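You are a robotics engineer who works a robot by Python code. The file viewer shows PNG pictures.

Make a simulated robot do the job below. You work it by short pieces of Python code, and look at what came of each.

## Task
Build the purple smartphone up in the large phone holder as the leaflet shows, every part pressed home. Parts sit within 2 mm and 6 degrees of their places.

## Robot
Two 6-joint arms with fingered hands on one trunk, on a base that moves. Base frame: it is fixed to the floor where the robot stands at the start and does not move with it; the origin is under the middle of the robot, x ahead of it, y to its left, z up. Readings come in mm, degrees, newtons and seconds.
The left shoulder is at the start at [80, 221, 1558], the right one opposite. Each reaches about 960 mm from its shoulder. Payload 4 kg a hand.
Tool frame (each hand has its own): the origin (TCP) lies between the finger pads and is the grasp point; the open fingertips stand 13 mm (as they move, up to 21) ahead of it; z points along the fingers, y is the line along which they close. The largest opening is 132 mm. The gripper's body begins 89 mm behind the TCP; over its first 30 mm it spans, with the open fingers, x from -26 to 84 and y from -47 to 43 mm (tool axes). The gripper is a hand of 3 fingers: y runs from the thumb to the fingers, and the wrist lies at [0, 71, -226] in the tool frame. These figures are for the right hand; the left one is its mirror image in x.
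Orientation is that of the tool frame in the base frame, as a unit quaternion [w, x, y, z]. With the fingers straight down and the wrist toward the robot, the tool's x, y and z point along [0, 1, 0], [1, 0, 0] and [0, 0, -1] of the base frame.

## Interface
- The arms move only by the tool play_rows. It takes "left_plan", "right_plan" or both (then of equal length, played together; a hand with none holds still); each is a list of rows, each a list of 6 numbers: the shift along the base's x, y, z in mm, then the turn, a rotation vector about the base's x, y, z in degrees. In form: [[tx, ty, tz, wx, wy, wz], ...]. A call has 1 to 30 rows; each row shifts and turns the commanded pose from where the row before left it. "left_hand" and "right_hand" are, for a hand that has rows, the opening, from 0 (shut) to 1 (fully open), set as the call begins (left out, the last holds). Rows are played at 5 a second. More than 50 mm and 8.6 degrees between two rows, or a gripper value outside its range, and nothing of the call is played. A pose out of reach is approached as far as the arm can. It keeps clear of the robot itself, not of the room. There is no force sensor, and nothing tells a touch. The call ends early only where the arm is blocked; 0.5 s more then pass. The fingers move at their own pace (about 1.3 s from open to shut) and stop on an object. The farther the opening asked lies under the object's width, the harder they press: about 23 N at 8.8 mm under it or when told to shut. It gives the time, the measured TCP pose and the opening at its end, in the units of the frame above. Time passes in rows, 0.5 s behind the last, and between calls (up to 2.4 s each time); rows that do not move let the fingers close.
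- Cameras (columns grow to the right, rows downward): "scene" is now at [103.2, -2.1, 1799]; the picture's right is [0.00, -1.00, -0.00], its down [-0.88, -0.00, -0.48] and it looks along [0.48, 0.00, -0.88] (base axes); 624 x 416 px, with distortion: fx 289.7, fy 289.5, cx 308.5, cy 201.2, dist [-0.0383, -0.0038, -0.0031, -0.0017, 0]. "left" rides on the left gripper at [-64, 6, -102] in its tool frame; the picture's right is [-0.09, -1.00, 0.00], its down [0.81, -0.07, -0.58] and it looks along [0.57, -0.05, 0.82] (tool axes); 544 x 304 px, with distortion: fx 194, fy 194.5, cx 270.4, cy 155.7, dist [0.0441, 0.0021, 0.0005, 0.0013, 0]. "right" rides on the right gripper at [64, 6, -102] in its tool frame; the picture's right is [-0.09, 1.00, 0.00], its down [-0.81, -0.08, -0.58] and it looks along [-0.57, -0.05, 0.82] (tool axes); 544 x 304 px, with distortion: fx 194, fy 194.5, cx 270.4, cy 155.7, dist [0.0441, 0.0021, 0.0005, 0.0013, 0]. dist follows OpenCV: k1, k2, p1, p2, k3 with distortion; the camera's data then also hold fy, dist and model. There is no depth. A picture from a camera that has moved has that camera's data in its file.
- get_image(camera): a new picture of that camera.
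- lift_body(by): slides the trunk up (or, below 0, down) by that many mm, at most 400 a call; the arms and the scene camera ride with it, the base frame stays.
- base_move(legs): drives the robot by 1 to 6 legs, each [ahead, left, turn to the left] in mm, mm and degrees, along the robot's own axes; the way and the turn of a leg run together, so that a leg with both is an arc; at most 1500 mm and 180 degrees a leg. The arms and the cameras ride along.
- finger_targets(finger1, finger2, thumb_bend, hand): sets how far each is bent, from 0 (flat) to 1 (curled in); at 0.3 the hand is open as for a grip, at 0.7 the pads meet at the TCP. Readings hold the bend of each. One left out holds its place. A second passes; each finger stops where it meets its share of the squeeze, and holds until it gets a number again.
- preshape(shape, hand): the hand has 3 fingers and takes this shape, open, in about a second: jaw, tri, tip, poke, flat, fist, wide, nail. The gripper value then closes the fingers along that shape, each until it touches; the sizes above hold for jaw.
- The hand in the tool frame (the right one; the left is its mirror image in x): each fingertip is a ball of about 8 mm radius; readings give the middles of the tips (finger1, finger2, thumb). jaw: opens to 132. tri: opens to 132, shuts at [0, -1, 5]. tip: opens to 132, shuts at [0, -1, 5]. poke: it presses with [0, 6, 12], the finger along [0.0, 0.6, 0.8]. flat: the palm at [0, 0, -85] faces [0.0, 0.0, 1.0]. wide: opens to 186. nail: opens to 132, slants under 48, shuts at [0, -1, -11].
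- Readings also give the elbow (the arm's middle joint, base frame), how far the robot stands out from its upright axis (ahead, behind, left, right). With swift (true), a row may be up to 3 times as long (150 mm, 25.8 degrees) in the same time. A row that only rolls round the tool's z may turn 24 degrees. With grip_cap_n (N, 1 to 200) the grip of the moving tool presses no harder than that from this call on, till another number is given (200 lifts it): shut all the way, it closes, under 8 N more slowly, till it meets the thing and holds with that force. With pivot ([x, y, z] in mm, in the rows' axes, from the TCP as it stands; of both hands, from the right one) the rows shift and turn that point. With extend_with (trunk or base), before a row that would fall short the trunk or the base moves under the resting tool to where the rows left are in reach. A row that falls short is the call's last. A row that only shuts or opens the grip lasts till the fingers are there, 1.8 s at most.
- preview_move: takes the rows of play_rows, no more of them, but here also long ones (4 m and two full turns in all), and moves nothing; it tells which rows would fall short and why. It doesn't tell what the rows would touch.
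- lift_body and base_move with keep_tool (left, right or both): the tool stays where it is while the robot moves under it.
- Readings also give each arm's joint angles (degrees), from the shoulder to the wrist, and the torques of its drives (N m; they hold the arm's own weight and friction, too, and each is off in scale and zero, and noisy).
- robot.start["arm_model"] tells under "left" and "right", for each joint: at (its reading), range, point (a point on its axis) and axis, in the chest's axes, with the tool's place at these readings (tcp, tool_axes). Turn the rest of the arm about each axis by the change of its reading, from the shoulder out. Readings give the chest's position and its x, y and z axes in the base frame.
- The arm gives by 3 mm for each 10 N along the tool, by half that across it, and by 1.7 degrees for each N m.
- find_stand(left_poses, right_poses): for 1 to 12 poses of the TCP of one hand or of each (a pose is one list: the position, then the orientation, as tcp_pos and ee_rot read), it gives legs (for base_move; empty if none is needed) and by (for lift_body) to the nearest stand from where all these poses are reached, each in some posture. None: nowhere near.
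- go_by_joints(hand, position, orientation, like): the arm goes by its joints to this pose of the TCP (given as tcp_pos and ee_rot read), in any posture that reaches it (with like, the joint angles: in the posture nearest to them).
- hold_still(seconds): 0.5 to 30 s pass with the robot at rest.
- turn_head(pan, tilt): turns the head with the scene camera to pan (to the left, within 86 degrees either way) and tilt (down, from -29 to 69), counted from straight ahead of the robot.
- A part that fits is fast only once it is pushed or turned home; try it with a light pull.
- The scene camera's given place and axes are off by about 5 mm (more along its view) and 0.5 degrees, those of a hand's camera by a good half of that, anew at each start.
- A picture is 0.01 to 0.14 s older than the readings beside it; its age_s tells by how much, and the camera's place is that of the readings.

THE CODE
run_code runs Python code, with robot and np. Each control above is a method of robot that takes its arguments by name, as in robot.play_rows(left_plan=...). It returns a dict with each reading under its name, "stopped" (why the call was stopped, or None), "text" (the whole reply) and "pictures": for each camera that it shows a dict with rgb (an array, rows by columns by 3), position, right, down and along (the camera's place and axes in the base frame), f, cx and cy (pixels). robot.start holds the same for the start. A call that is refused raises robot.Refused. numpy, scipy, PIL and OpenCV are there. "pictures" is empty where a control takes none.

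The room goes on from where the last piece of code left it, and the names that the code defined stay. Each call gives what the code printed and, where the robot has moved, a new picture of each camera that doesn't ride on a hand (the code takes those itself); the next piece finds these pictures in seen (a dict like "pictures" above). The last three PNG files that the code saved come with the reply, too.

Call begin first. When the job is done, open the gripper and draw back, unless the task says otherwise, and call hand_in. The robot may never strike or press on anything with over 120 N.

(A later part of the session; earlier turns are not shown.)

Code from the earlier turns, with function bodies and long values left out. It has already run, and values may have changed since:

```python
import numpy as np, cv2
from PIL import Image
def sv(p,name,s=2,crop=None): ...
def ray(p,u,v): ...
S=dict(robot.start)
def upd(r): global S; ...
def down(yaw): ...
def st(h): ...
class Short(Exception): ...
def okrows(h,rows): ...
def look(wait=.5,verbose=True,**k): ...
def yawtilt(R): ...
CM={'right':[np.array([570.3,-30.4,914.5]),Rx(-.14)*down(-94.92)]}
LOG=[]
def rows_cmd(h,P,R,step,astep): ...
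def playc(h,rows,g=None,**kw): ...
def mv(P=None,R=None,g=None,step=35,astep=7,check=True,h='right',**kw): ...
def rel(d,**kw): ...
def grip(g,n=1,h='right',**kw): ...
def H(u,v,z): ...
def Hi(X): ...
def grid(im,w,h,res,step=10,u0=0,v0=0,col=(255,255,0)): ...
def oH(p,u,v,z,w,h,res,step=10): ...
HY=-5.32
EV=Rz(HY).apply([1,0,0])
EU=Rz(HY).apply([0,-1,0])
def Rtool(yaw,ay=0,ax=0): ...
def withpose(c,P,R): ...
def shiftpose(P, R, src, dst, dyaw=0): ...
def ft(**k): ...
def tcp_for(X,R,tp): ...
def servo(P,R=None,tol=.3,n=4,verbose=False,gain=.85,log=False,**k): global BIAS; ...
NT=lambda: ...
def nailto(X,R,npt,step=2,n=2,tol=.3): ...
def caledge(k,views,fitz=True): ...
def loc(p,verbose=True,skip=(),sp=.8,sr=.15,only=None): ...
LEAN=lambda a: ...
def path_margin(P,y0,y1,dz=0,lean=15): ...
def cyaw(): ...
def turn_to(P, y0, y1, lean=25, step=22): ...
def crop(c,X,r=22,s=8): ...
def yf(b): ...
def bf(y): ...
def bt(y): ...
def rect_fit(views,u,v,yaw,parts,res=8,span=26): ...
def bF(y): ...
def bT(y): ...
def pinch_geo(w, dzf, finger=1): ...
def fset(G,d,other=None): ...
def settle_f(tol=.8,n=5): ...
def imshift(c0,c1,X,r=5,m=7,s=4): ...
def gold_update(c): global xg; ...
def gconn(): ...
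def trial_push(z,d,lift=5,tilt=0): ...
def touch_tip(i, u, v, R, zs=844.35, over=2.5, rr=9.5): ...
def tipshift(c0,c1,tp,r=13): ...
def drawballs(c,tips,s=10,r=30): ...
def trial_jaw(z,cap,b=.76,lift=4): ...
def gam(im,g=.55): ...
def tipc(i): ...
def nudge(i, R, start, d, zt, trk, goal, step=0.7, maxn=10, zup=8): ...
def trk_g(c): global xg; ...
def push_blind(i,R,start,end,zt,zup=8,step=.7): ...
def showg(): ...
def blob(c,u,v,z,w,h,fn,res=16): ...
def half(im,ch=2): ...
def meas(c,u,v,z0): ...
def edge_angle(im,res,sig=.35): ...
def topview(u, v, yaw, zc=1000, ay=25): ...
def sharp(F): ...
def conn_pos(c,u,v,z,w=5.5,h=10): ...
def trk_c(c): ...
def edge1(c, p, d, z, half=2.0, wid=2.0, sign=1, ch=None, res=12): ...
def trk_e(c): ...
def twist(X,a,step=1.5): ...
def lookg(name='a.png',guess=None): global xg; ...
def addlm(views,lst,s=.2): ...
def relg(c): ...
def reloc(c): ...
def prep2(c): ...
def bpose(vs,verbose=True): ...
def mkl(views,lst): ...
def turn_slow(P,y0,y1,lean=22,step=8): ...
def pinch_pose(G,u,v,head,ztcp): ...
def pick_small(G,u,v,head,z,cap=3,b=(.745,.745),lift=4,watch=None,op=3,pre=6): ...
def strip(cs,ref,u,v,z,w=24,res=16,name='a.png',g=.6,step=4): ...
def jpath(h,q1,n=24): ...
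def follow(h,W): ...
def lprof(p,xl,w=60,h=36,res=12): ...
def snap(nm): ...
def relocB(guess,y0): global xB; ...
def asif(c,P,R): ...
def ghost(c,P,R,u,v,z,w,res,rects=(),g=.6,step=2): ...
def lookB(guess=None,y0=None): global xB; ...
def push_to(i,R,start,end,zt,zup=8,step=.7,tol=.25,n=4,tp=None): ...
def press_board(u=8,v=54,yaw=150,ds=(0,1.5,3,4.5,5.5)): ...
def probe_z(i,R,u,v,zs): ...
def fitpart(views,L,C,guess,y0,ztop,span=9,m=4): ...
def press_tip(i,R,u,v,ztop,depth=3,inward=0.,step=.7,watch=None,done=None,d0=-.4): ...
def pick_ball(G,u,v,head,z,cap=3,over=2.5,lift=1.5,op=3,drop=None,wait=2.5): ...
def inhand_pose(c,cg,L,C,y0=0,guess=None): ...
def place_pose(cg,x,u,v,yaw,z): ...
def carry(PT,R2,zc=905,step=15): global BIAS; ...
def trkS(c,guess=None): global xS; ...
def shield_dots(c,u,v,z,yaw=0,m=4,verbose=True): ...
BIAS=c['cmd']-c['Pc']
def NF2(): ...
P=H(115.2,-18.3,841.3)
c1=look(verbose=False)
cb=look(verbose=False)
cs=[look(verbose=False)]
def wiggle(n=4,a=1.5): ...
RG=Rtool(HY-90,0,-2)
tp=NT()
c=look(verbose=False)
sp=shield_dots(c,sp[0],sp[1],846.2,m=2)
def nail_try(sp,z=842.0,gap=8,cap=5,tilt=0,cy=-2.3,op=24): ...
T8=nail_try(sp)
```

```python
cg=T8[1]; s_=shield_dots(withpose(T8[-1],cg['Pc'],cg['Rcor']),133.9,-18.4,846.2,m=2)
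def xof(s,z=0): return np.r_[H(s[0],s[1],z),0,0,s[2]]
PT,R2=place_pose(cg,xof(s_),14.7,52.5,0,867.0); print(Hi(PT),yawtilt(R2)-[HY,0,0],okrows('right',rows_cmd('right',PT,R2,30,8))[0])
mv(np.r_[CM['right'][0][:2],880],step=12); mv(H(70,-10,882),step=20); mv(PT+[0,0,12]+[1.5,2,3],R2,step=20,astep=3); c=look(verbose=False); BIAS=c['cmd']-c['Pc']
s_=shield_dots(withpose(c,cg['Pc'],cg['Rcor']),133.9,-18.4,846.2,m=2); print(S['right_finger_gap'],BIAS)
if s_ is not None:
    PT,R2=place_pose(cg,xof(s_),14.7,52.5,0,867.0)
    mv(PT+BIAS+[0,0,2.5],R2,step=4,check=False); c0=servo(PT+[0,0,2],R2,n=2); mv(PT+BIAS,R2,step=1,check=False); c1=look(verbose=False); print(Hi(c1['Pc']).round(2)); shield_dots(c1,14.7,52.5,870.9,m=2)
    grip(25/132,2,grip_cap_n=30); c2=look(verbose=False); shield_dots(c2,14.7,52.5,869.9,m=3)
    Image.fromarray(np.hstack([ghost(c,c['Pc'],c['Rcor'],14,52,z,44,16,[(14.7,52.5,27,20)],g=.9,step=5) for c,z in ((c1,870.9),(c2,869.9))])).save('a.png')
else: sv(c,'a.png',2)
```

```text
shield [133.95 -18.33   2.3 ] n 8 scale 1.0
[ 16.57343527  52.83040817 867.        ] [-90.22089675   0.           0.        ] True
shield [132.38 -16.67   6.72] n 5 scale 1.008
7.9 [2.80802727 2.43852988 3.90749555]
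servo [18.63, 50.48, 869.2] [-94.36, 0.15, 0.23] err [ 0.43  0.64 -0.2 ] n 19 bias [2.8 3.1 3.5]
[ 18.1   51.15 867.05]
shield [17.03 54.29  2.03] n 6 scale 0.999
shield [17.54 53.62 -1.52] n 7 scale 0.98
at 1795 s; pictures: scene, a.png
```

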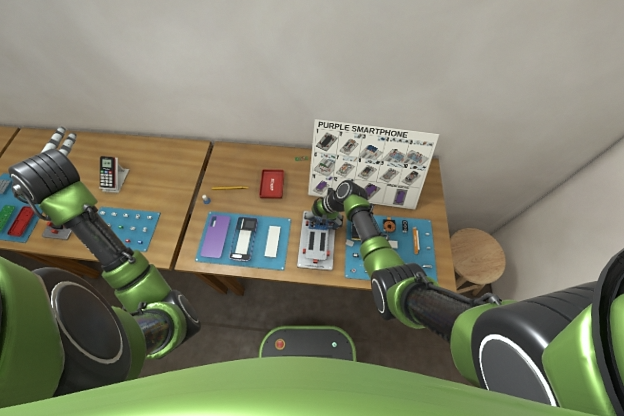

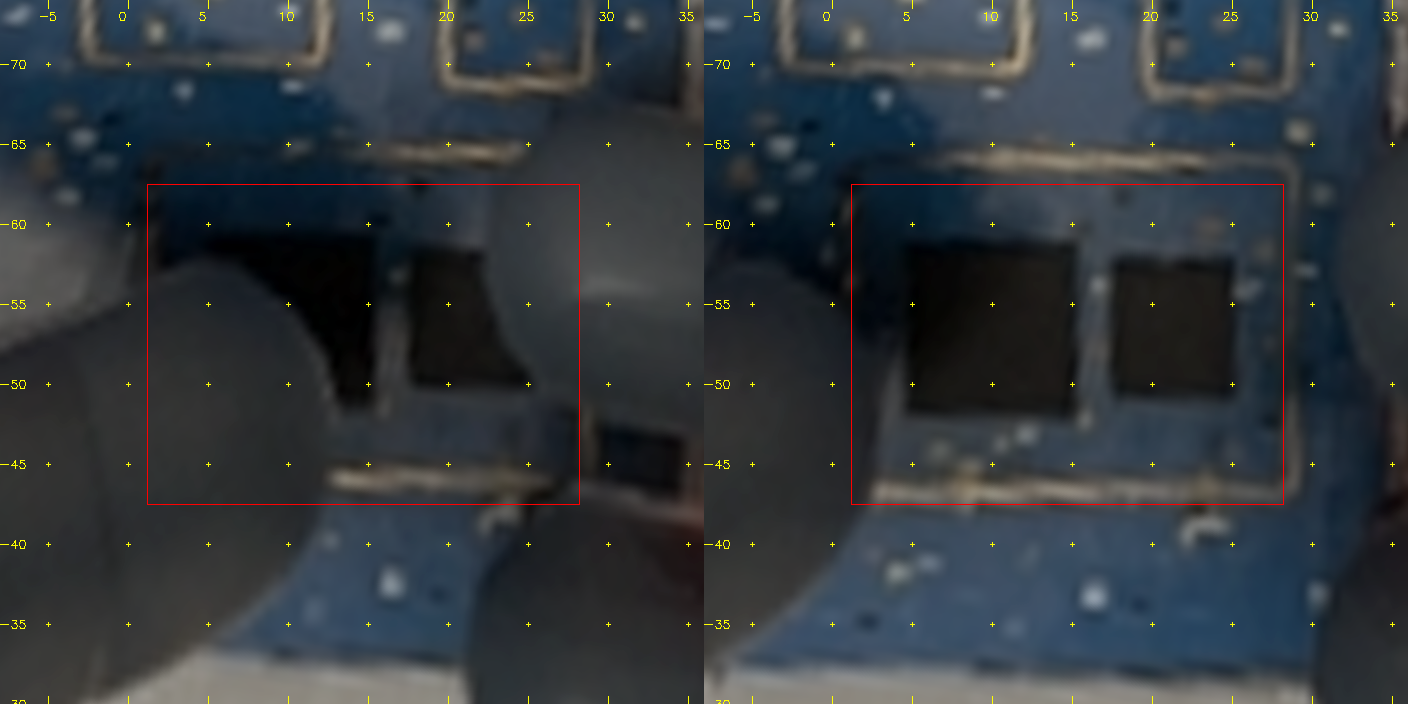

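```python
rel([0,0,20],step=6); grip(40/132,2); mv(H(112,-12,885),HY-90); c=look(verbose=False); sv(c,'a.png',2)
print([(l[0],Hi(l[1]).round(0).tolist()) for l in LOG[-18:-6]])
```

```text
[(1767.4, [132.0, -15.0, 847.0]), (1768.6, [132.0, -16.0, 847.0]), (1770.1, [132.0, -15.0, 845.0]), (1771.8, [132.0, -15.0, 845.0]), (1775.1, [132.0, -15.0, 849.0]), (1779.5, [132.0, -15.0, 849.0]), (1783.5, [132.0, -15.0, 849.0]), (1785.1, [132.0, -15.0, 880.0]), (1786.4, [70.0, -10.0, 882.0]), (1787.9, [14.0, 54.0, 882.0]), (1789.5, [15.0, 53.0, 873.0]), (1790.8, [15.0, 54.0, 873.0])]
at 1800 s; pictures: scene, a.png
```

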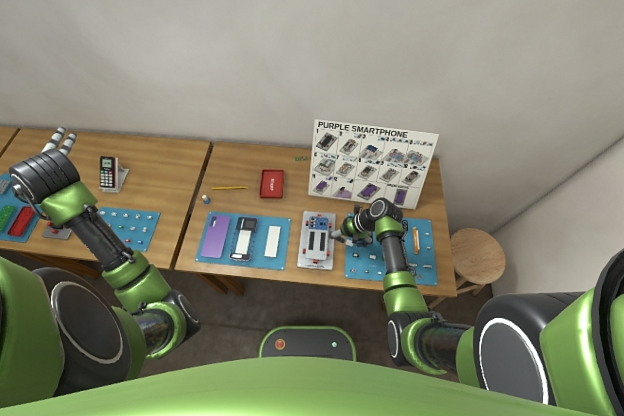

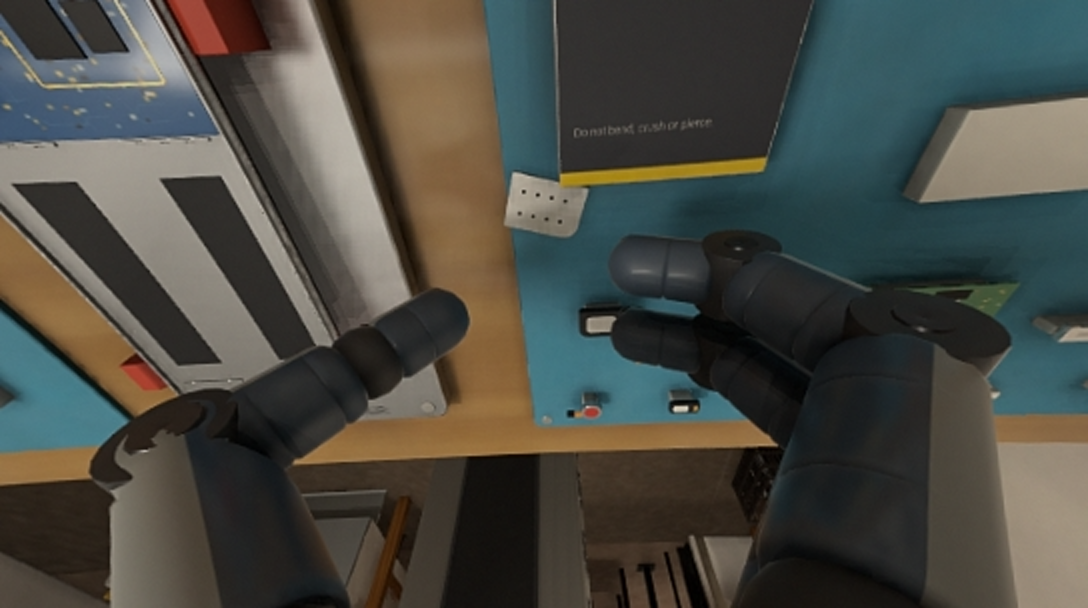

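```python
sp=shield_dots(c,117,-3,846.2,yaw=-12,m=5)
mv(H(112,-12,895)); playc('right',[[0.]*6],grip_cap_n=200); ft(finger1=0,finger2=0,thumb_bend=.66); upd(robot.hold_still(seconds=1.5)); settle_f(); print(S['right_fingertips'])
R=down(HY-90); tp=np.array([0,S['right_fingertips'][2][1]-3.5,14.]); v0=sp[1]+10+2+8
mv(tcp_for(H(109.5,v0,865),R,tp)+BIAS,R); c=look(verbose=False); BIAS=c['cmd']-c['Pc']; shield_dots(c,sp[0],sp[1],846.2,yaw=sp[2],m=2)
c=nailto(H(109.5,v0,852),R,tp,step=6,n=1); c=nailto(H(109.5,v0,844.8),R,tp,n=2)
for k in range(7):
    mv(CM['right'][0]-EV*3+(EU*.8 if k>2 else 0),step=1.1,check=False); c=look(verbose=False); X=Hi(c['Pc']+c['Rcor'].apply(tp)); print('nail',X.round(1),end=' '); s_=shield_dots(c,sp[0],sp[1]-1,846.2,yaw=sp[2],m=3)
    if s_ is not None: sp=s_
    if sp[1]<-15 or sp[2]>2: break
sv(c,'a.png',2)
```

```text
shield [118.59  -2.8  -16.25] n 8 scale 1.002
bend [0.4, 0.4, 0.66] tips [[11.8, 58.5, -1.5], [-11.7, 57.6, -3.0], [0.7, -16.0, 4.5]] gap 60.6
[[12.2, 102.7, -12.3], [-12.1, 102.7, -13.0], [0.7, -16.0, 4.5]]
shield [118.54  -2.74 -16.05] n 3 scale 0.979
servo [129.46, 17.48, 865.95] [-89.43, 0.08, 0.37] err [-0.23  0.49  0.05] n 13 bias [3.  3.5 4.1]
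servo [129.31, 17.42, 858.67] [-90.23, 0.01, -0.3] err [-0.19  0.33  0.13] n 12 bias [2.7 3.3 3.9]
nail [110.2  14.5 844.6] shield [118.46  -3.4  -16.25] n 7 scale 0.993
nail [109.4  12.2 844.9] shield [118.04  -5.35 -13.04] n 7 scale 0.985
nail [109.    8.7 844.7] shield [117.53  -7.96  -9.23] n 6 scale 0.998
nail [110.2   5.7 844.6] shield [117.28 -10.6   -2.57] n 6 scale 1.0
nail [111.6   2.8 845. ] shield [117.41 -12.41  -6.21] n 5 scale 0.996
nail [111.8  -0.5 845. ] shield [117.39 -15.85  -3.71] n 5 scale 0.989
at 1823 s; pictures: scene, a.png
```

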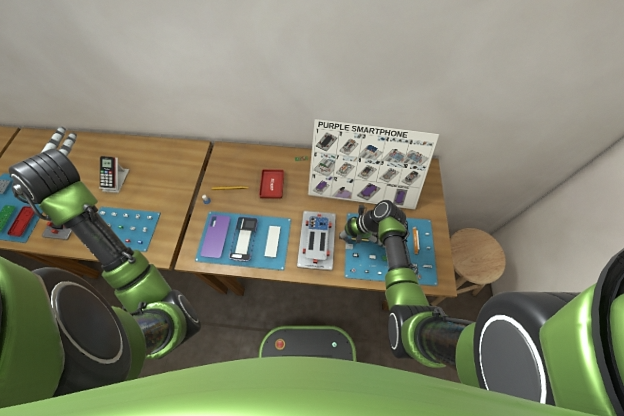

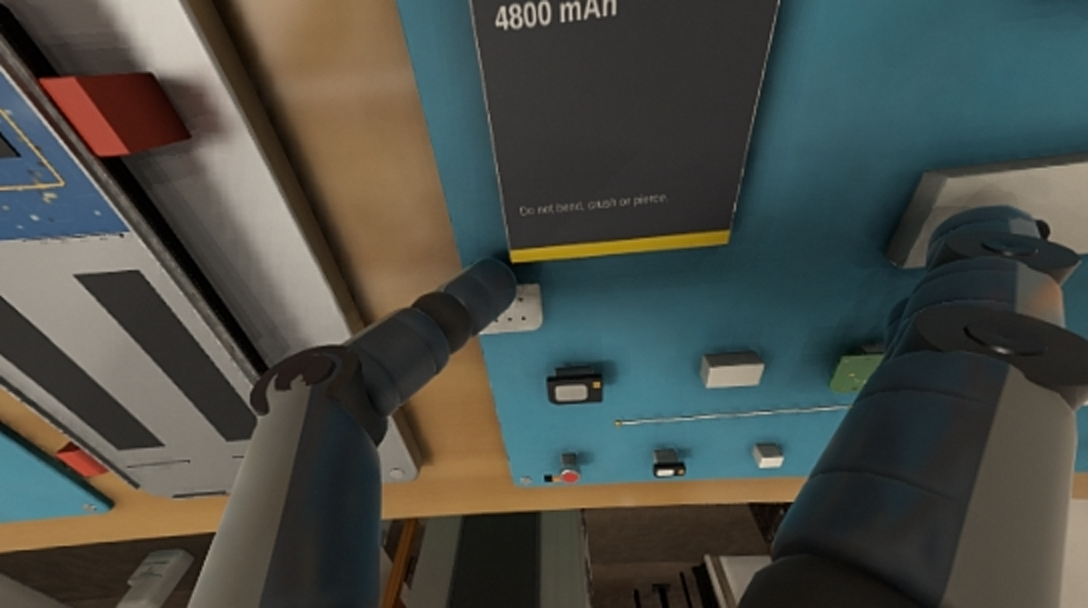

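```python
import inspect, types
names=[k for k,v in globals().items() if isinstance(v,types.FunctionType)]
mv(CM['right'][0]+2*EV,step=1,check=False); rel([0,0,25],step=5,check=False)
upd(robot.preshape(shape='nail',hand='right')); grip(30/132,2,grip_cap_n=200); settle_f()
c=look(); BIAS=c['cmd']-c['Pc']; print(Hi(c['Pc']),S['right_fingertips'],S['right_finger_gap'])
s=shield_dots(c,sp[0],sp[1],846.2,sp[2]); 
Image.fromarray(grid(gam(oH(c,125,-15,845.5,90,90,8,0),.7),90,90,8,10,125,-15)).save('a.png'); sv(c,'b.png',2)
```

```text
loc {'hBR': 0.17, 'frS3': 0.15, 'bat4': 0.23, 'bat5': 0.17, 'spk': 0.21, 'ear': 0.22, 'bdDots2': 0.97} {'stripLL': (13, 0.01), 'stripLR': (12, -0.01), 'stripLT': (3, 0.03), 'stripRL': (12, 0.03), 'stripRR': (10, 0.1), 'stripRT': (3, -0.11), 'plateB': (7, 0.29), 'matRL': (10, -0.04), 'matRB': (6, -0.2), 'sTRB': (2, -0.19), 'sBLL': (2, -0.32)} d [ 0.11  0.05 -0.29  0.05  0.75  0.97] sig [0.12 0.08 0.15 0.06 0.08 0.05]
[131.56343247   1.63846816 883.35373979] [[11.8, 23.0, -10.7], [-11.6, 23.5, -10.5], [-0.6, -24.3, -11.8]] 29.4
shield [117.21 -16.01  -0.13] n 8 scale 1.003
at 1829 s; pictures: scene, a.png, b.png
```

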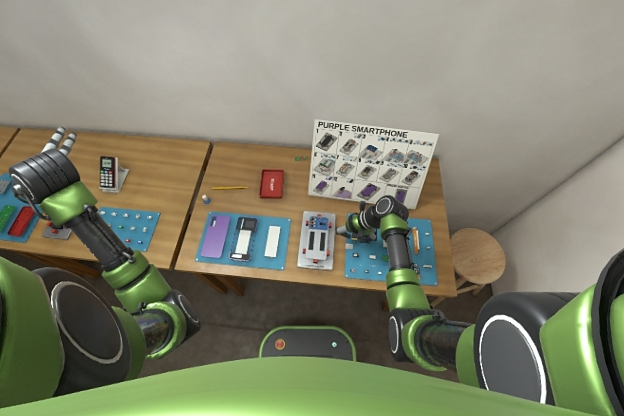

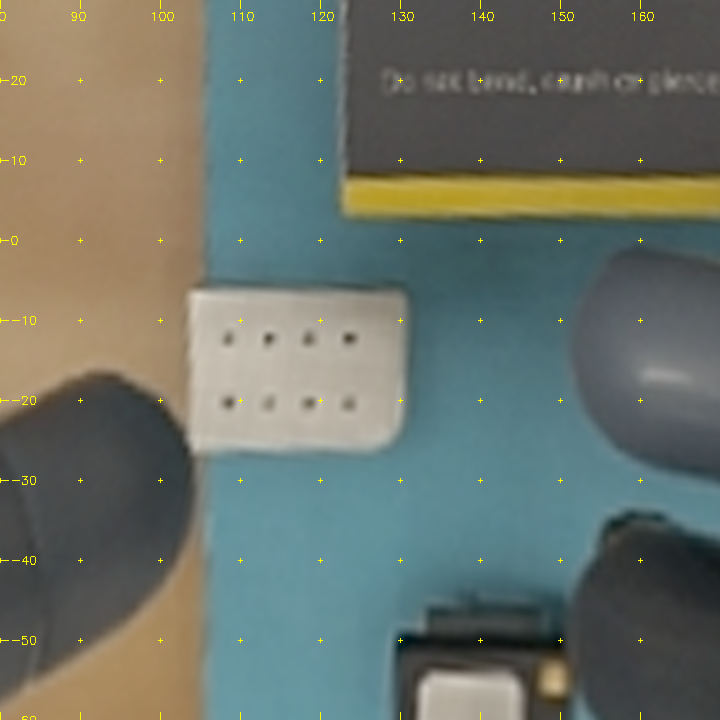

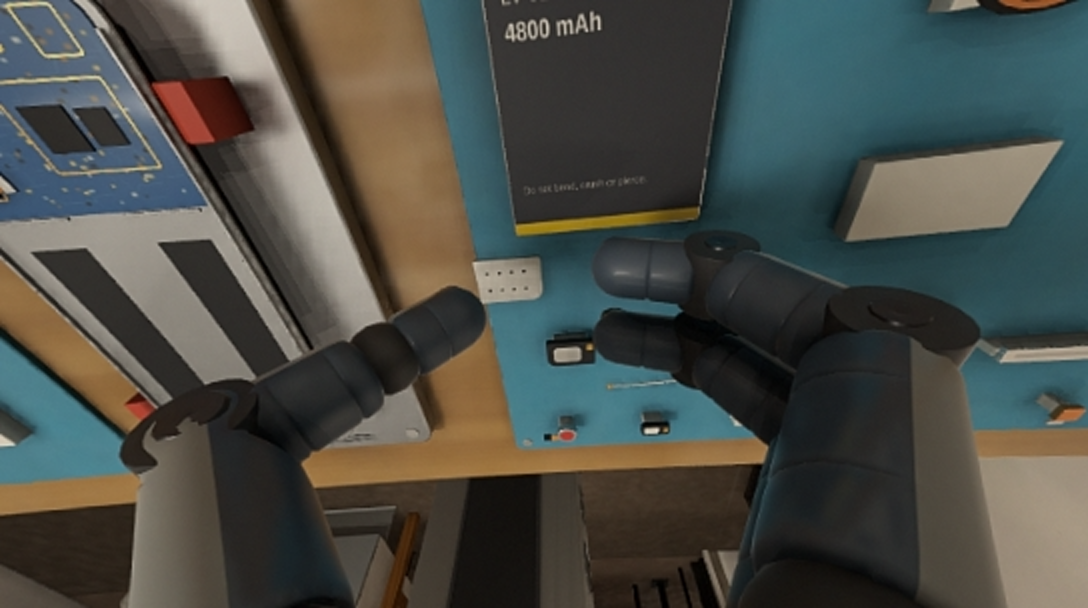

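```python
sp=s.copy()
def ontoolx(c,uv,x=0):
    o,d=ray(c,*uv); R=c['Rcor']; o=R.inv().apply(o-c['Pc']); d=R.inv().apply(d); return o+d*(x-o[0])/d[0]
for uv in [(452,318),(385,355),(370,327),(400,388),(290,400),(230,430)]:
    print(uv,ontoolx(c,(uv[0]/2,uv[1]/2)).round(1))
for uv in [(625,268),(722,268),(722,245)]:
    print(uv,ontoolx(c,(uv[0]/2,uv[1]/2),12).round(1))
Image.fromarray(grid(gam(oH(c,70,-15,850.6,60,60,8,0),.7),60,60,8,10,70,-15)).save('a.png')
```

```text
(452, 318) [  0.  -24.2 -12.3]
(385, 355) [  0.  -38.6 -26.3]
(370, 327) [  0.  -47.2 -13.6]
(400, 388) [ -0.  -31.1 -38.3]
(290, 400) [  0.  -55.7 -39.5]
(230, 430) [  0.  -64.3 -46.8]
(625, 268) [ 12.   23.7 -13.2]
(722, 268) [ 12.   46.1 -17.1]
(722, 245) [12.  50.4 -5.2]
at 1829 s; pictures: a.png
```

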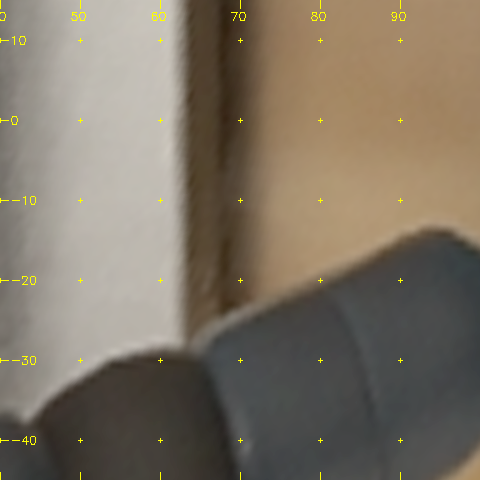

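```python
grip(25/132,2,grip_cap_n=200); settle_f(); print(S['right_fingertips'],S['right_finger_gap'])
R=down(HY-90-2); tp=NF2(); tp[2]=0
c=push_to(0,R,(134.0,-15.2),(123.6,-15.2),842.5,zup=14,tp=tp,step=.8)
c=look(); s=shield_dots(c,110,-16,846.2,0,m=5)
Image.fromarray(grid(gam(oH(c,115,-15,846.2,70,70,10,0),.7),70,70,10,10,115,-15)).save('a.png')
```

```text
[[11.8, 19.8, -9.4], [-12.1, 20.5, -11.5], [-0.6, -22.4, -11.8]] 24.8
servo [118.7, -14.78, 843.98] [-91.71, 0.01, 0.35] err [ 0.1  -0.17  0.02] n 11 bias [2.8 3.3 3.9]
  tip [124.76 -14.23 842.64]
  tip [123.94 -14.5  841.98]
  tip [123.32 -14.62 842.71]
loc {'frS3': 0.18, 'bat4': 0.12, 'bat5': 0.2, 'ear': 0.29} {'stripLL': (10, 0.03), 'stripLR': (11, -0.13), 'stripRL': (10, -0.03), 'stripRR': (10, 0.1), 'stripRT': (3, 0.03), 'plateB': (4, 0.56), 'matRL': (8, -0.03), 'matRB': (4, -0.17), 'sBLL': (3, -0.19), 'sBLB': (2, -0.04), 'sBRB': (2, -0.0)} d [ 0.53  0.08 -0.57  0.21  0.69  0.99] sig [0.06 0.06 0.09 0.04 0.07 0.04]
shield [111.01 -16.42   5.84] n 8 scale 1.001
at 1843 s; pictures: scene, a.png
```

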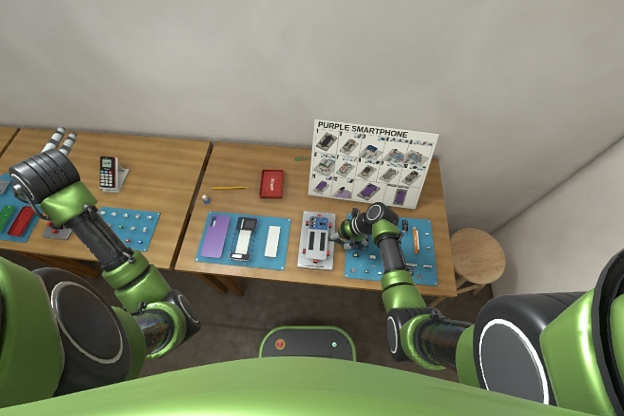

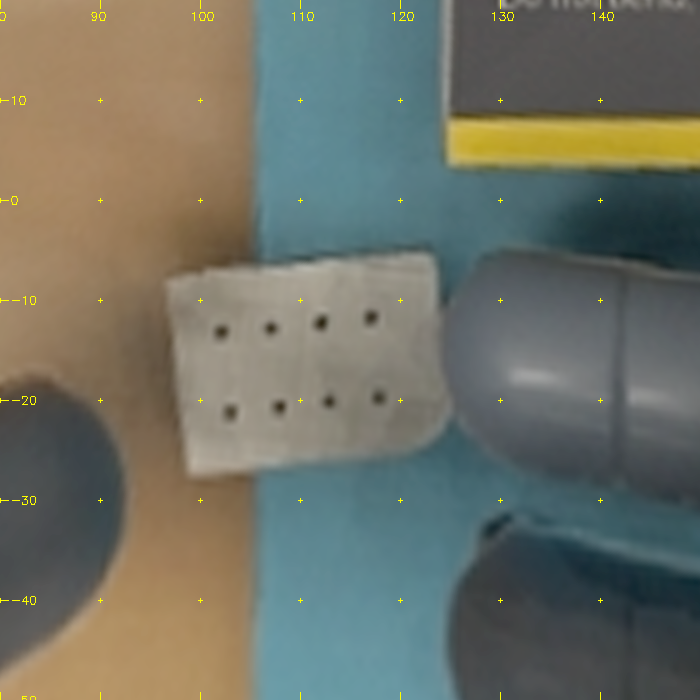

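```python
sp=s.copy()
mv(H(125,-15,935),step=20); 
try:
    turn_to(H(170,0,935),-92,150,lean=28)
except Short as e: print(e)
R=down(HY+174)
print(okrows('right',rows_cmd('right',H(109,-16,900),R,30,8)))
mv(H(109,-16,900),R); st('right')
print(okrows('right',rows_cmd('right',H(109,-16,845),R,30,8)))
c=look(); BIAS=c['cmd']-c['Pc']; print(BIAS); sv(c,'a.png',2)
```

```text
right t 1849.1 [ 601.8 -208.6  931.5] rv [-37.2  -9.1 142.8] gap 25.0 J [-14.2, -20.5, 0.0, 96.3, -69.2, -37.0, -82.4] chestz 1584.7
(True, 'every row is in reach\nright fingertips at the last pose, as now bent (base frame): [[570.0, -154.0, 906.0], [573.0, -131.0, 908.0], [613.0, -150.0, 909.0]]')
right t 1850.9 [ 591.5 -144.3  896.9] rv [ -0.7  -1.9 170.6] gap 25.0 J [-15.3, -9.6, 0.0, 91.4, -20.8, -45.5, -144.9] chestz 1585.4
(True, 'every row is in reach\nright fingertips at the last pose, as now bent (base frame): [[570.0, -154.0, 851.0], [573.0, -130.0, 853.0], [613.0, -149.0, 854.0]]')
loc {'hBL': 0.34, 'rBL': 0.15, 'rTL': 0.11, 'frS1': 0.02, 'frS2': 0.01, 'frS3': 0.07, 'frS4': 0.04, 'bat1': 0.24, 'bat2': 0.17, 'bat4': 0.05, 'spk': 0.1, 'vib': 0.18, 'coaxL': 0.19} {'stripLL': (14, 0.01), 'stripLR': (14, 0.05), 'stripLB': (3, 0.06), 'stripLT': (3, -0.11), 'stripRL': (14, 0.01), 'stripRR': (14, 0.08), 'stripRB': (3, -0.0), 'stripRT': (3, -0.03), 'plateB': (1, 0.41), 'matRL': (12, 0.05), 'matRB': (2, 0.02), 'matRT': (4, -0.02), 'sTLT': (1, -0.18), 'sTRT': (2, 0.39), 'sBLB': (2, 0.22), 'sTL': (2, 0.03), 'sTT': (2, 0.14), 'sBL': (2, -0.1), 'sBB': (3, -0.05)} d [ 0.24  0.73  0.4   0.68 -0.36  0.99] sig [0.1  0.07 0.05 0.03 0.05 0.04]
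[2.525091   2.20487519 3.15219163]
at 1851 s; pictures: scene, a.png
```

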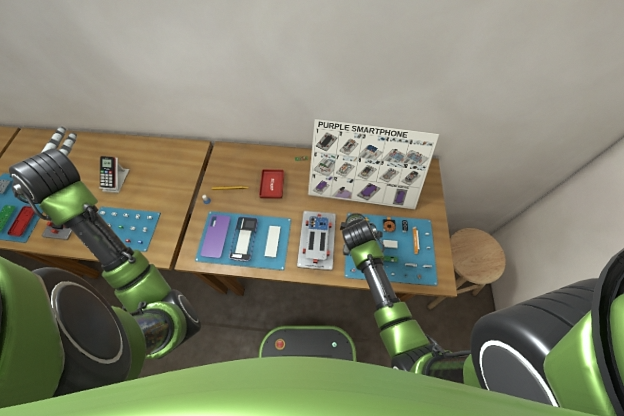

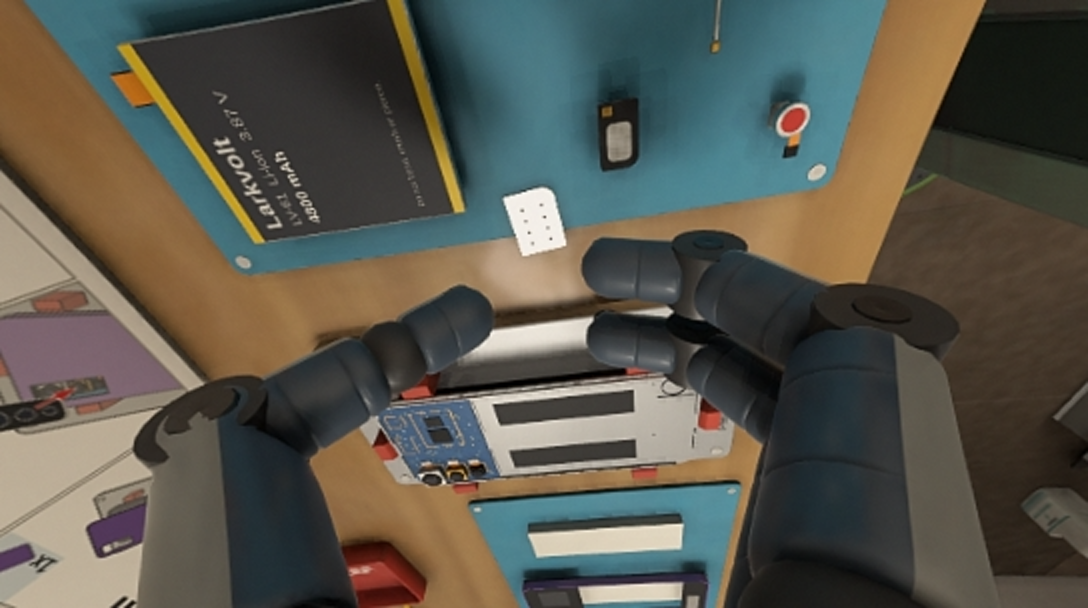

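```python
grip(22/132,2,grip_cap_n=200); settle_f(); print(S['right_fingertips'])
R=down(HY+175.5); 
P=tcp_for(H(109.3,-16.4,842.0),R,[0,-1.5,0]); P[2]=842.0
mv(P+BIAS+[0,0,22],R,step=10); c=servo(P+[0,0,22],R,n=1); s=shield_dots(c,sp[0],sp[1],846.2,sp[2],m=3)
mv(P+BIAS+[0,0,8],R,step=4,check=False); c1=servo(P+[0,0,8],R,n=1)
mv(P+BIAS+[0,0,1.5],R,step=2,check=False); c2=servo(P+[0,0,1.5],R,n=2); s=shield_dots(c2,sp[0],sp[1],846.2,sp[2],m=3)
print(S['right_fingertips'])
Image.fromarray(grid(gam(oH(c2,112,-20,846.2,80,80,10,0),.8),80,80,10,10,112,-20)).save('a.png'); sv(c2,'b.png',2)
```

```text
[[12.1, 19.5, -11.5], [-11.8, 18.7, -10.7], [0.0, -20.4, -11.2]]
servo [109.54, -17.54, 864.22] [175.96, 0.23, -0.4] err [-0.32  0.39 -0.22] n 22 bias [2.  3.1 3.2]
shield [111.04 -16.53   6.03] n 8 scale 0.999
servo [108.54, -18.16, 850.55] [176.02, 0.67, -0.18] err [ 0.2  -0.66 -0.55] n 18 bias [2.2 2.9 3.2]
servo [108.99, -18.51, 843.72] [175.49, 0.07, 0.02] err [ 0.59 -0.24 -0.22] n 17 bias [2.1 2.6 3.2]
shield [111.01 -16.61   5.9 ] n 8 scale 0.996
[[12.1, 19.5, -11.5], [-11.8, 18.7, -10.7], [0.0, -20.4, -11.2]]
at 1862 s; pictures: scene, a.png, b.png
```

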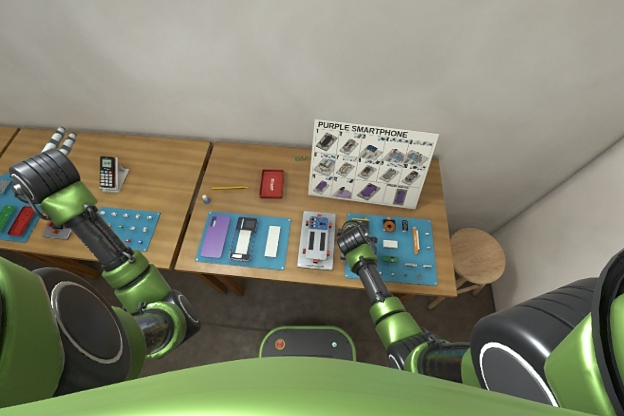

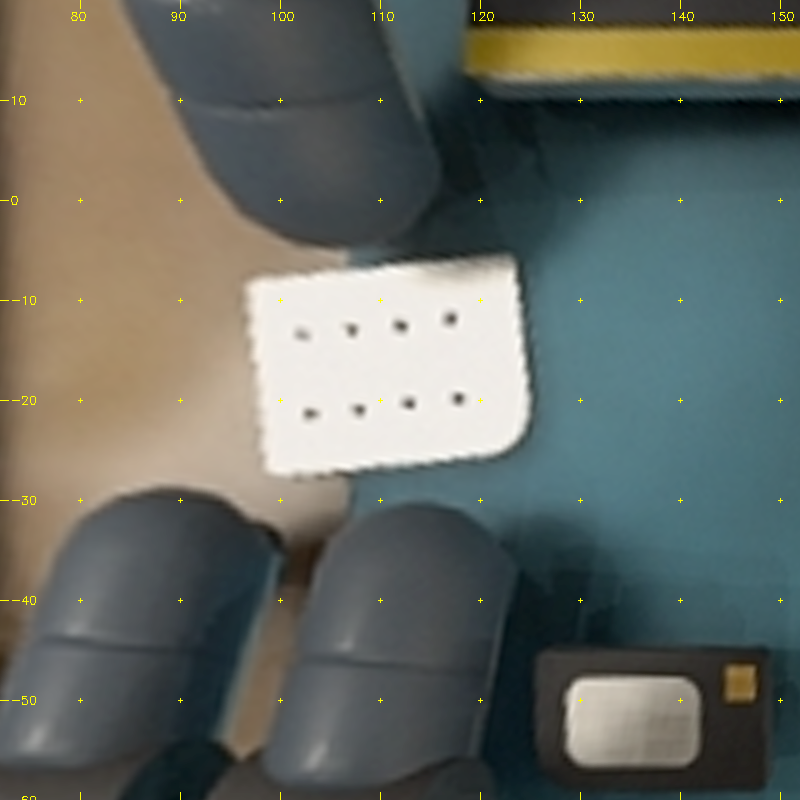

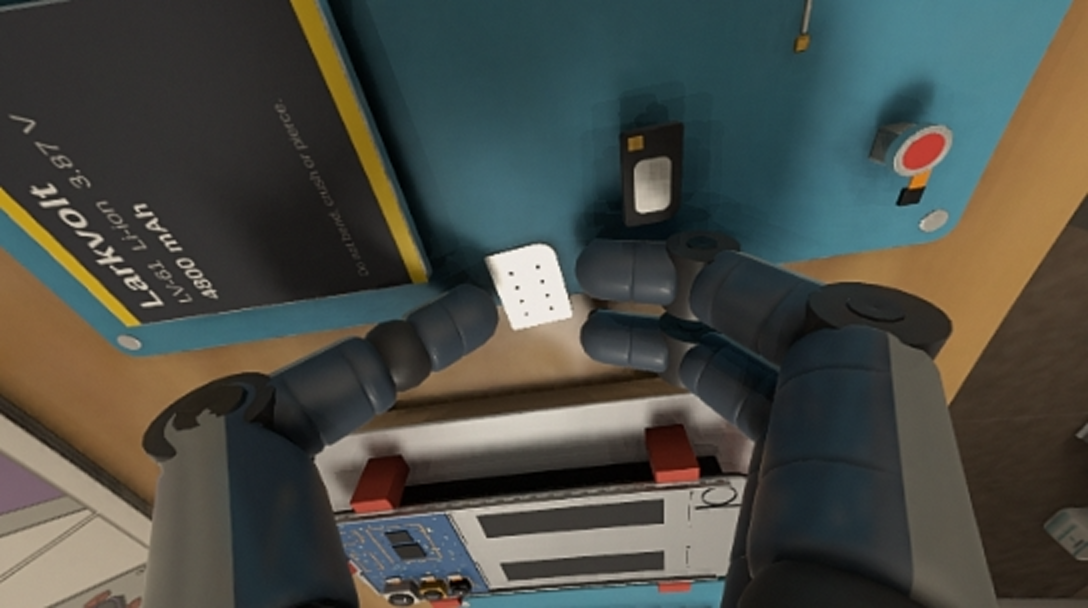

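```python
mv(P+BIAS+[0,0,.2],R,step=1,check=False); ca=look(verbose=False); print(Hi(ca['Pc']).round(2))
cs=[ca]
for g in (17,13):
    grip(g/132,3,grip_cap_n=5); upd(robot.hold_still(seconds=1.5)); k=look(verbose=False); cs.append(k); print(g,S['right_finger_gap'],S['right_fingertips'],Hi(k['Pc']).round(2)); s=shield_dots(k,sp[0],sp[1],846.2,0,m=3)
strip(cs,None,110,-17,846.2,44,9,g=.9,step=5)
```

```text
[109.39 -17.27 842.39]
17 18.5 [[12.7, 16.9, -11.1], [-11.6, 15.7, -11.8], [-0.2, -17.9, -12.1]] [109.39 -17.21 842.18]
shield [111.03 -16.67   5.55] n 8 scale 1.001
13 13.1 [[11.8, 15.2, -11.5], [-12.1, 14.9, -11.1], [-0.1, -14.8, -12.3]] [109.39 -17.23 842.28]
shield [110.57 -16.56   6.24] n 8 scale 0.963
at 1870 s; pictures: scene, a.png
```

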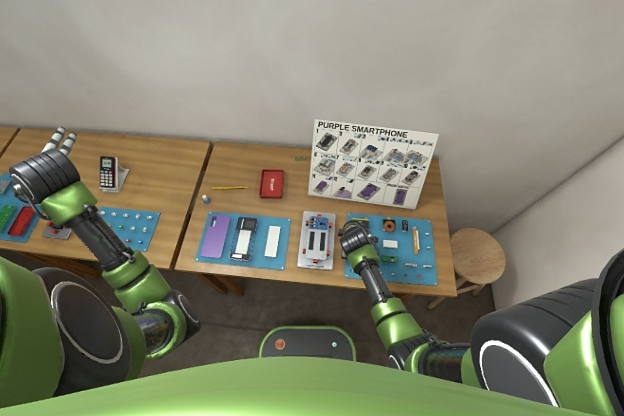

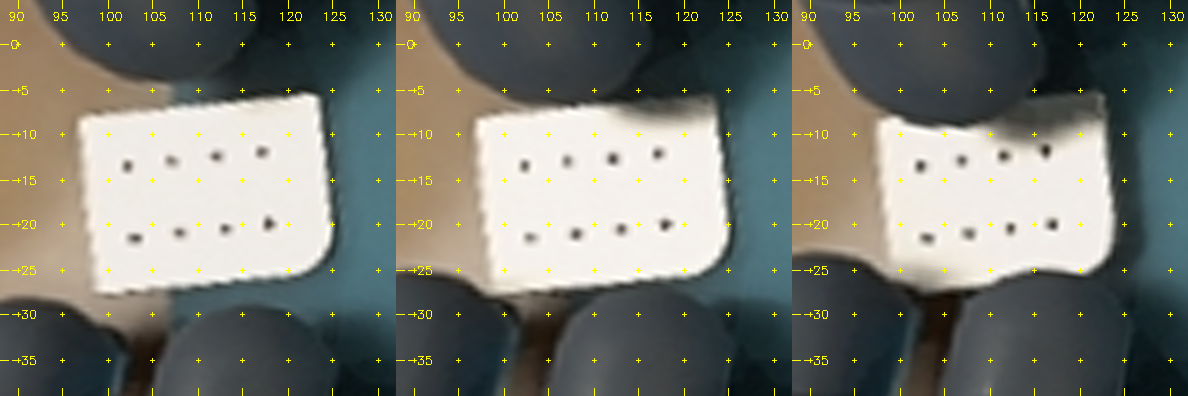

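```python
grip(20/132,3,grip_cap_n=5); upd(robot.hold_still(seconds=1.5)); k=look(verbose=False); s=shield_dots(k,sp[0],sp[1],846.2,4,m=3); print(S['right_finger_gap'],(yawtilt(k['Rcor'])-[HY,0,0]).round(2))
for sg in (1,-1):
    R2=Rtool(HY+176,3*sg,0); print(sg,[ (R2.apply([x,y,-2])[2]).round(2) for x,y in ((12,10),(-12,10),(0,-14))])
for sg in (1,-1):
    R2=Rtool(HY+176,0,sg); print('ax',sg,[ (R2.apply([x,y,-2])[2]).round(2) for x,y in ((12,10),(-12,10),(0,-14))])
strip([k],None,110,-17,846.2,44,12,g=.9,step=5)
```

```text
shield [111.06 -16.66   5.65] n 8 scale 1.004
19.4 [177.07   1.39  -0.43]
1 [np.float64(2.63), np.float64(1.37), np.float64(2.0)]
-1 [np.float64(1.37), np.float64(2.63), np.float64(2.0)]
ax 1 [np.float64(1.83), np.float64(1.83), np.float64(2.24)]
ax -1 [np.float64(2.17), np.float64(2.17), np.float64(1.76)]
at 1873 s; pictures: scene, a.png
```

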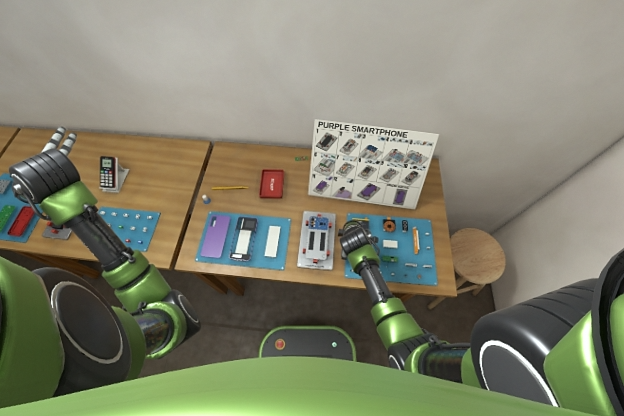

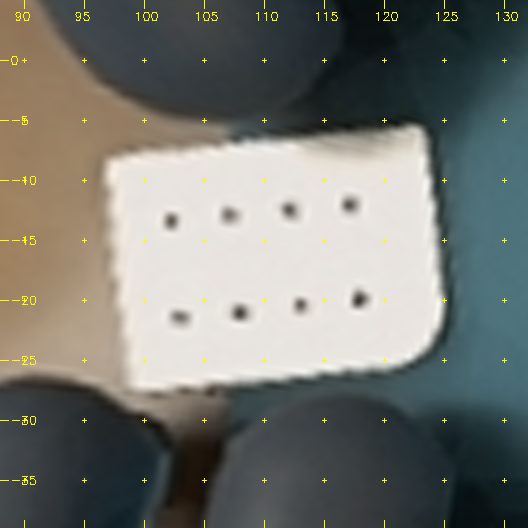

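```python
def nails(c): return [Hi(c['Pc']+c['Rcor'].apply([x,y,-2])).round(2).tolist() for x,y in ((12,10),(-12,10),(0,-14))]
print(nails(ca),nails(cs[-1]),nails(k))
R=Rtool(HY+176,2.5,1.2); P=H(109.5,-17.2,841.55)
mv(P+BIAS+[0,0,1.5],R,step=1,astep=1.5,check=False); c=servo(P+[0,0,1.5],R,n=2); print(nails(c))
mv(P+BIAS,R,step=1,check=False); ca=look(verbose=False); print(nails(ca))
cs=[ca]
for g in (13,):
    grip(g/132,3,grip_cap_n=5); upd(robot.hold_still(seconds=2)); k=look(verbose=False); cs.append(k); print(g,S['right_finger_gap'],S['right_fingertips'],Hi(k['Pc']).round(2),nails(k)); s=shield_dots(k,sp[0],sp[1],846.2,0,m=3)
strip(cs,None,110,-17,846.2,44,12,g=.9,step=5)
```

```text
[[120.91, -27.88, 844.05], [96.94, -26.66, 844.64], [110.15, -3.3, 844.45]] [[120.91, -27.84, 843.94], [96.95, -26.61, 844.54], [110.16, -3.26, 844.34]] [[120.93, -27.82, 843.94], [96.97, -26.6, 844.54], [110.18, -3.24, 844.34]]
servo [109.47, -17.7, 842.9] [176.24, -2.72, -0.53] err [ 0.49 -0.07  0.15] n 15 bias [2.5 2.6 3.3]
[[120.69, -28.5, 845.28], [96.76, -26.91, 844.19], [110.3, -3.76, 845.13]]
[[121.42, -27.38, 843.98], [97.44, -26.36, 843.47], [110.43, -2.9, 844.38]]
13 12.5 [[11.5, 14.0, -11.1], [-11.9, 13.9, -10.7], [-0.1, -16.4, -11.7]] [109.88 -16.89 842.11] [[121.4, -27.44, 844.09], [97.43, -26.42, 843.58], [110.42, -2.96, 844.49]]
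shield [111.15 -14.61   1.27] n 8 scale 1.003
at 1881 s; pictures: scene, a.png
```

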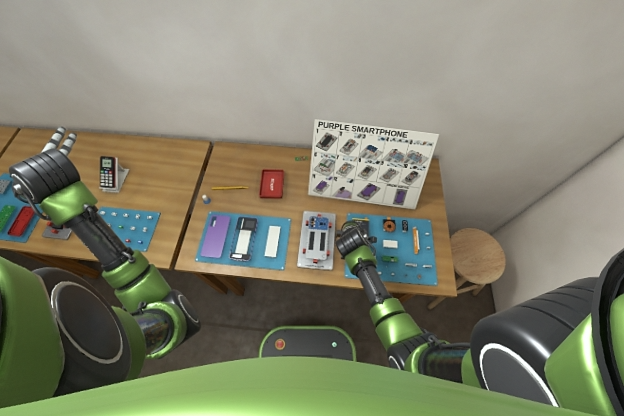

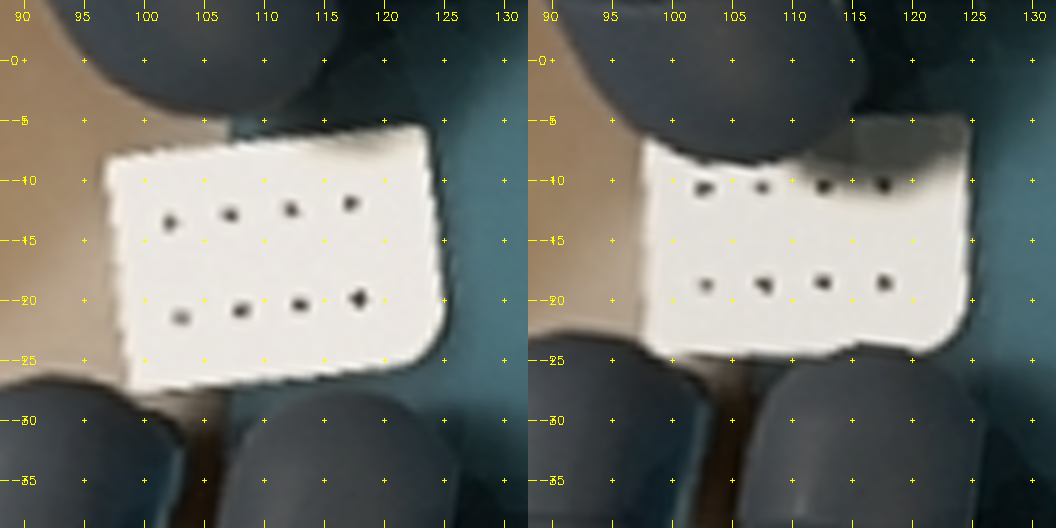

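```python
grip(3/132,3,grip_cap_n=5); upd(robot.hold_still(seconds=2.5)); cb=look(verbose=False); print(S['right_finger_gap'],S['right_fingertips'],nails(cb)); s=shield_dots(cb,111,-15,846.2,-3,m=3)
rel([0,0,3.5],step=1.8,check=False); cs=[look(verbose=False)]
for k in range(2): wiggle(); cs.append(look(verbose=False)); print(S['right_finger_gap'],S['right_fingertips'])
for k in cs: shield_dots(withpose(k,cb['Pc'],cb['Rcor']),111,-15,846.2,-3,m=3)
strip([cb]+cs,cb,110,-16,846.2,40,9,g=.9,step=5)
```

```text
10.2 [[11.8, 13.2, -10.9], [-12.9, 12.1, -10.2], [0.0, -14.4, -11.9]] [[121.41, -27.41, 844.0], [97.44, -26.39, 843.48], [110.43, -2.93, 844.39]]
shield [110.99 -14.61  -3.66] n 8 scale 1.035
10.5 [[12.7, 11.7, -10.7], [-11.9, 11.5, -10.9], [0.7, -15.4, -11.7]]
9.7 [[11.7, 12.4, -11.2], [-12.4, 13.0, -11.0], [0.7, -15.4, -11.7]]
shield [110.99 -14.6   -3.63] n 8 scale 1.035
shield [110.87 -13.71  -4.54] n 8 scale 1.023
shield [111.05 -14.13  -4.17] n 8 scale 1.029
at 1895 s; pictures: scene, a.png
```

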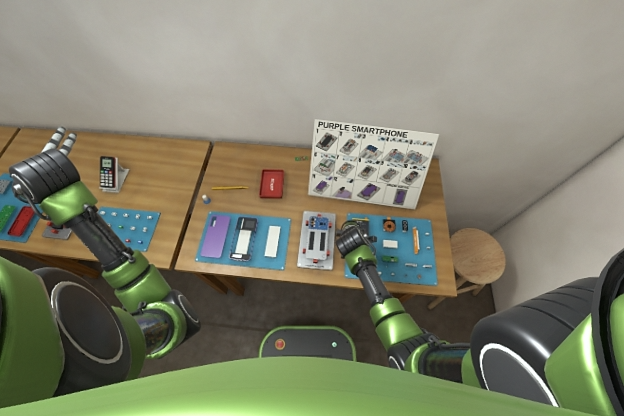

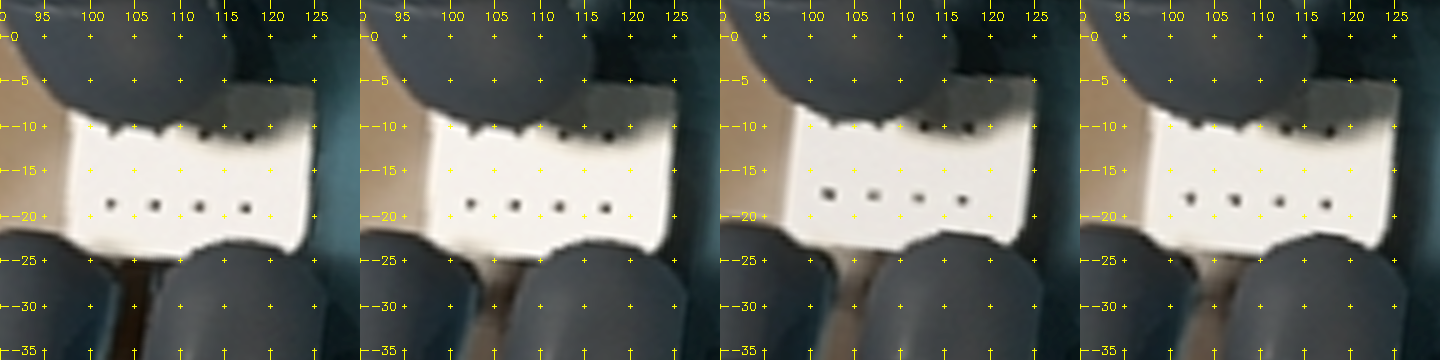

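```python
cg=cb; x=xof([111.0,-14.2,-2.3],846.2)
Rg=cg['Rcor']; PT,R2=shiftpose(cg['Pc'],Rg,np.r_[x[:2],0],H(14.7,52.5,0),2.3); print(Hi(PT),yawtilt(R2)-[HY,0,0])
print(okrows('right',rows_cmd('right',np.r_[PT[:2],870]+BIAS,R2,30,8)))
mv(np.r_[CM['right'][0][:2],879+BIAS[2]],step=6); print(S['right_finger_gap'])
mv(np.r_[PT[:2],879]+BIAS,R2,step=10,astep=2); print(S['right_finger_gap'])
c=servo(np.r_[PT[:2],876],R2,n=2); shield_dots(withpose(c,cb['Pc'],cb['Rcor']),111,-15,846.2,-3,m=3); print(S['right_finger_gap'],S['right_fingertips'])
Image.fromarray(np.hstack([ghost(c,cb['Pc'],cb['Rcor'],110,-15,846.2,44,14,g=.9,step=5),ghost(c,c['Pc'],c['Rcor'],14.7,52.5,868.05,44,14,[(14.7,52.5,27,20)],g=.8,step=5)])).save('a.png'); sv(c,'b.png',2)
```

```text
[ 13.69966111  49.79273428 842.00761174] [179.89826547  -1.38247224  -1.42760859]
(True, 'every row is in reach\nright fingertips at the last pose, as now bent (base frame): [[654.0, -65.0, 881.0], [656.0, -41.0, 881.0], [683.0, -55.0, 883.0]]')
9.7
9.5
servo [14.08, 49.82, 876.14] [179.63, -1.19, -1.49] err [ 0.01  0.38 -0.14] n 11 bias [2.1 2.8 3.4]
shield [111.08 -14.13  -3.41] n 8 scale 1.024
9.5 [[12.6, 12.6, -10.9], [-12.4, 12.8, -10.1], [0.7, -15.4, -11.7]]
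at 1902 s; pictures: scene, a.png, b.png
```

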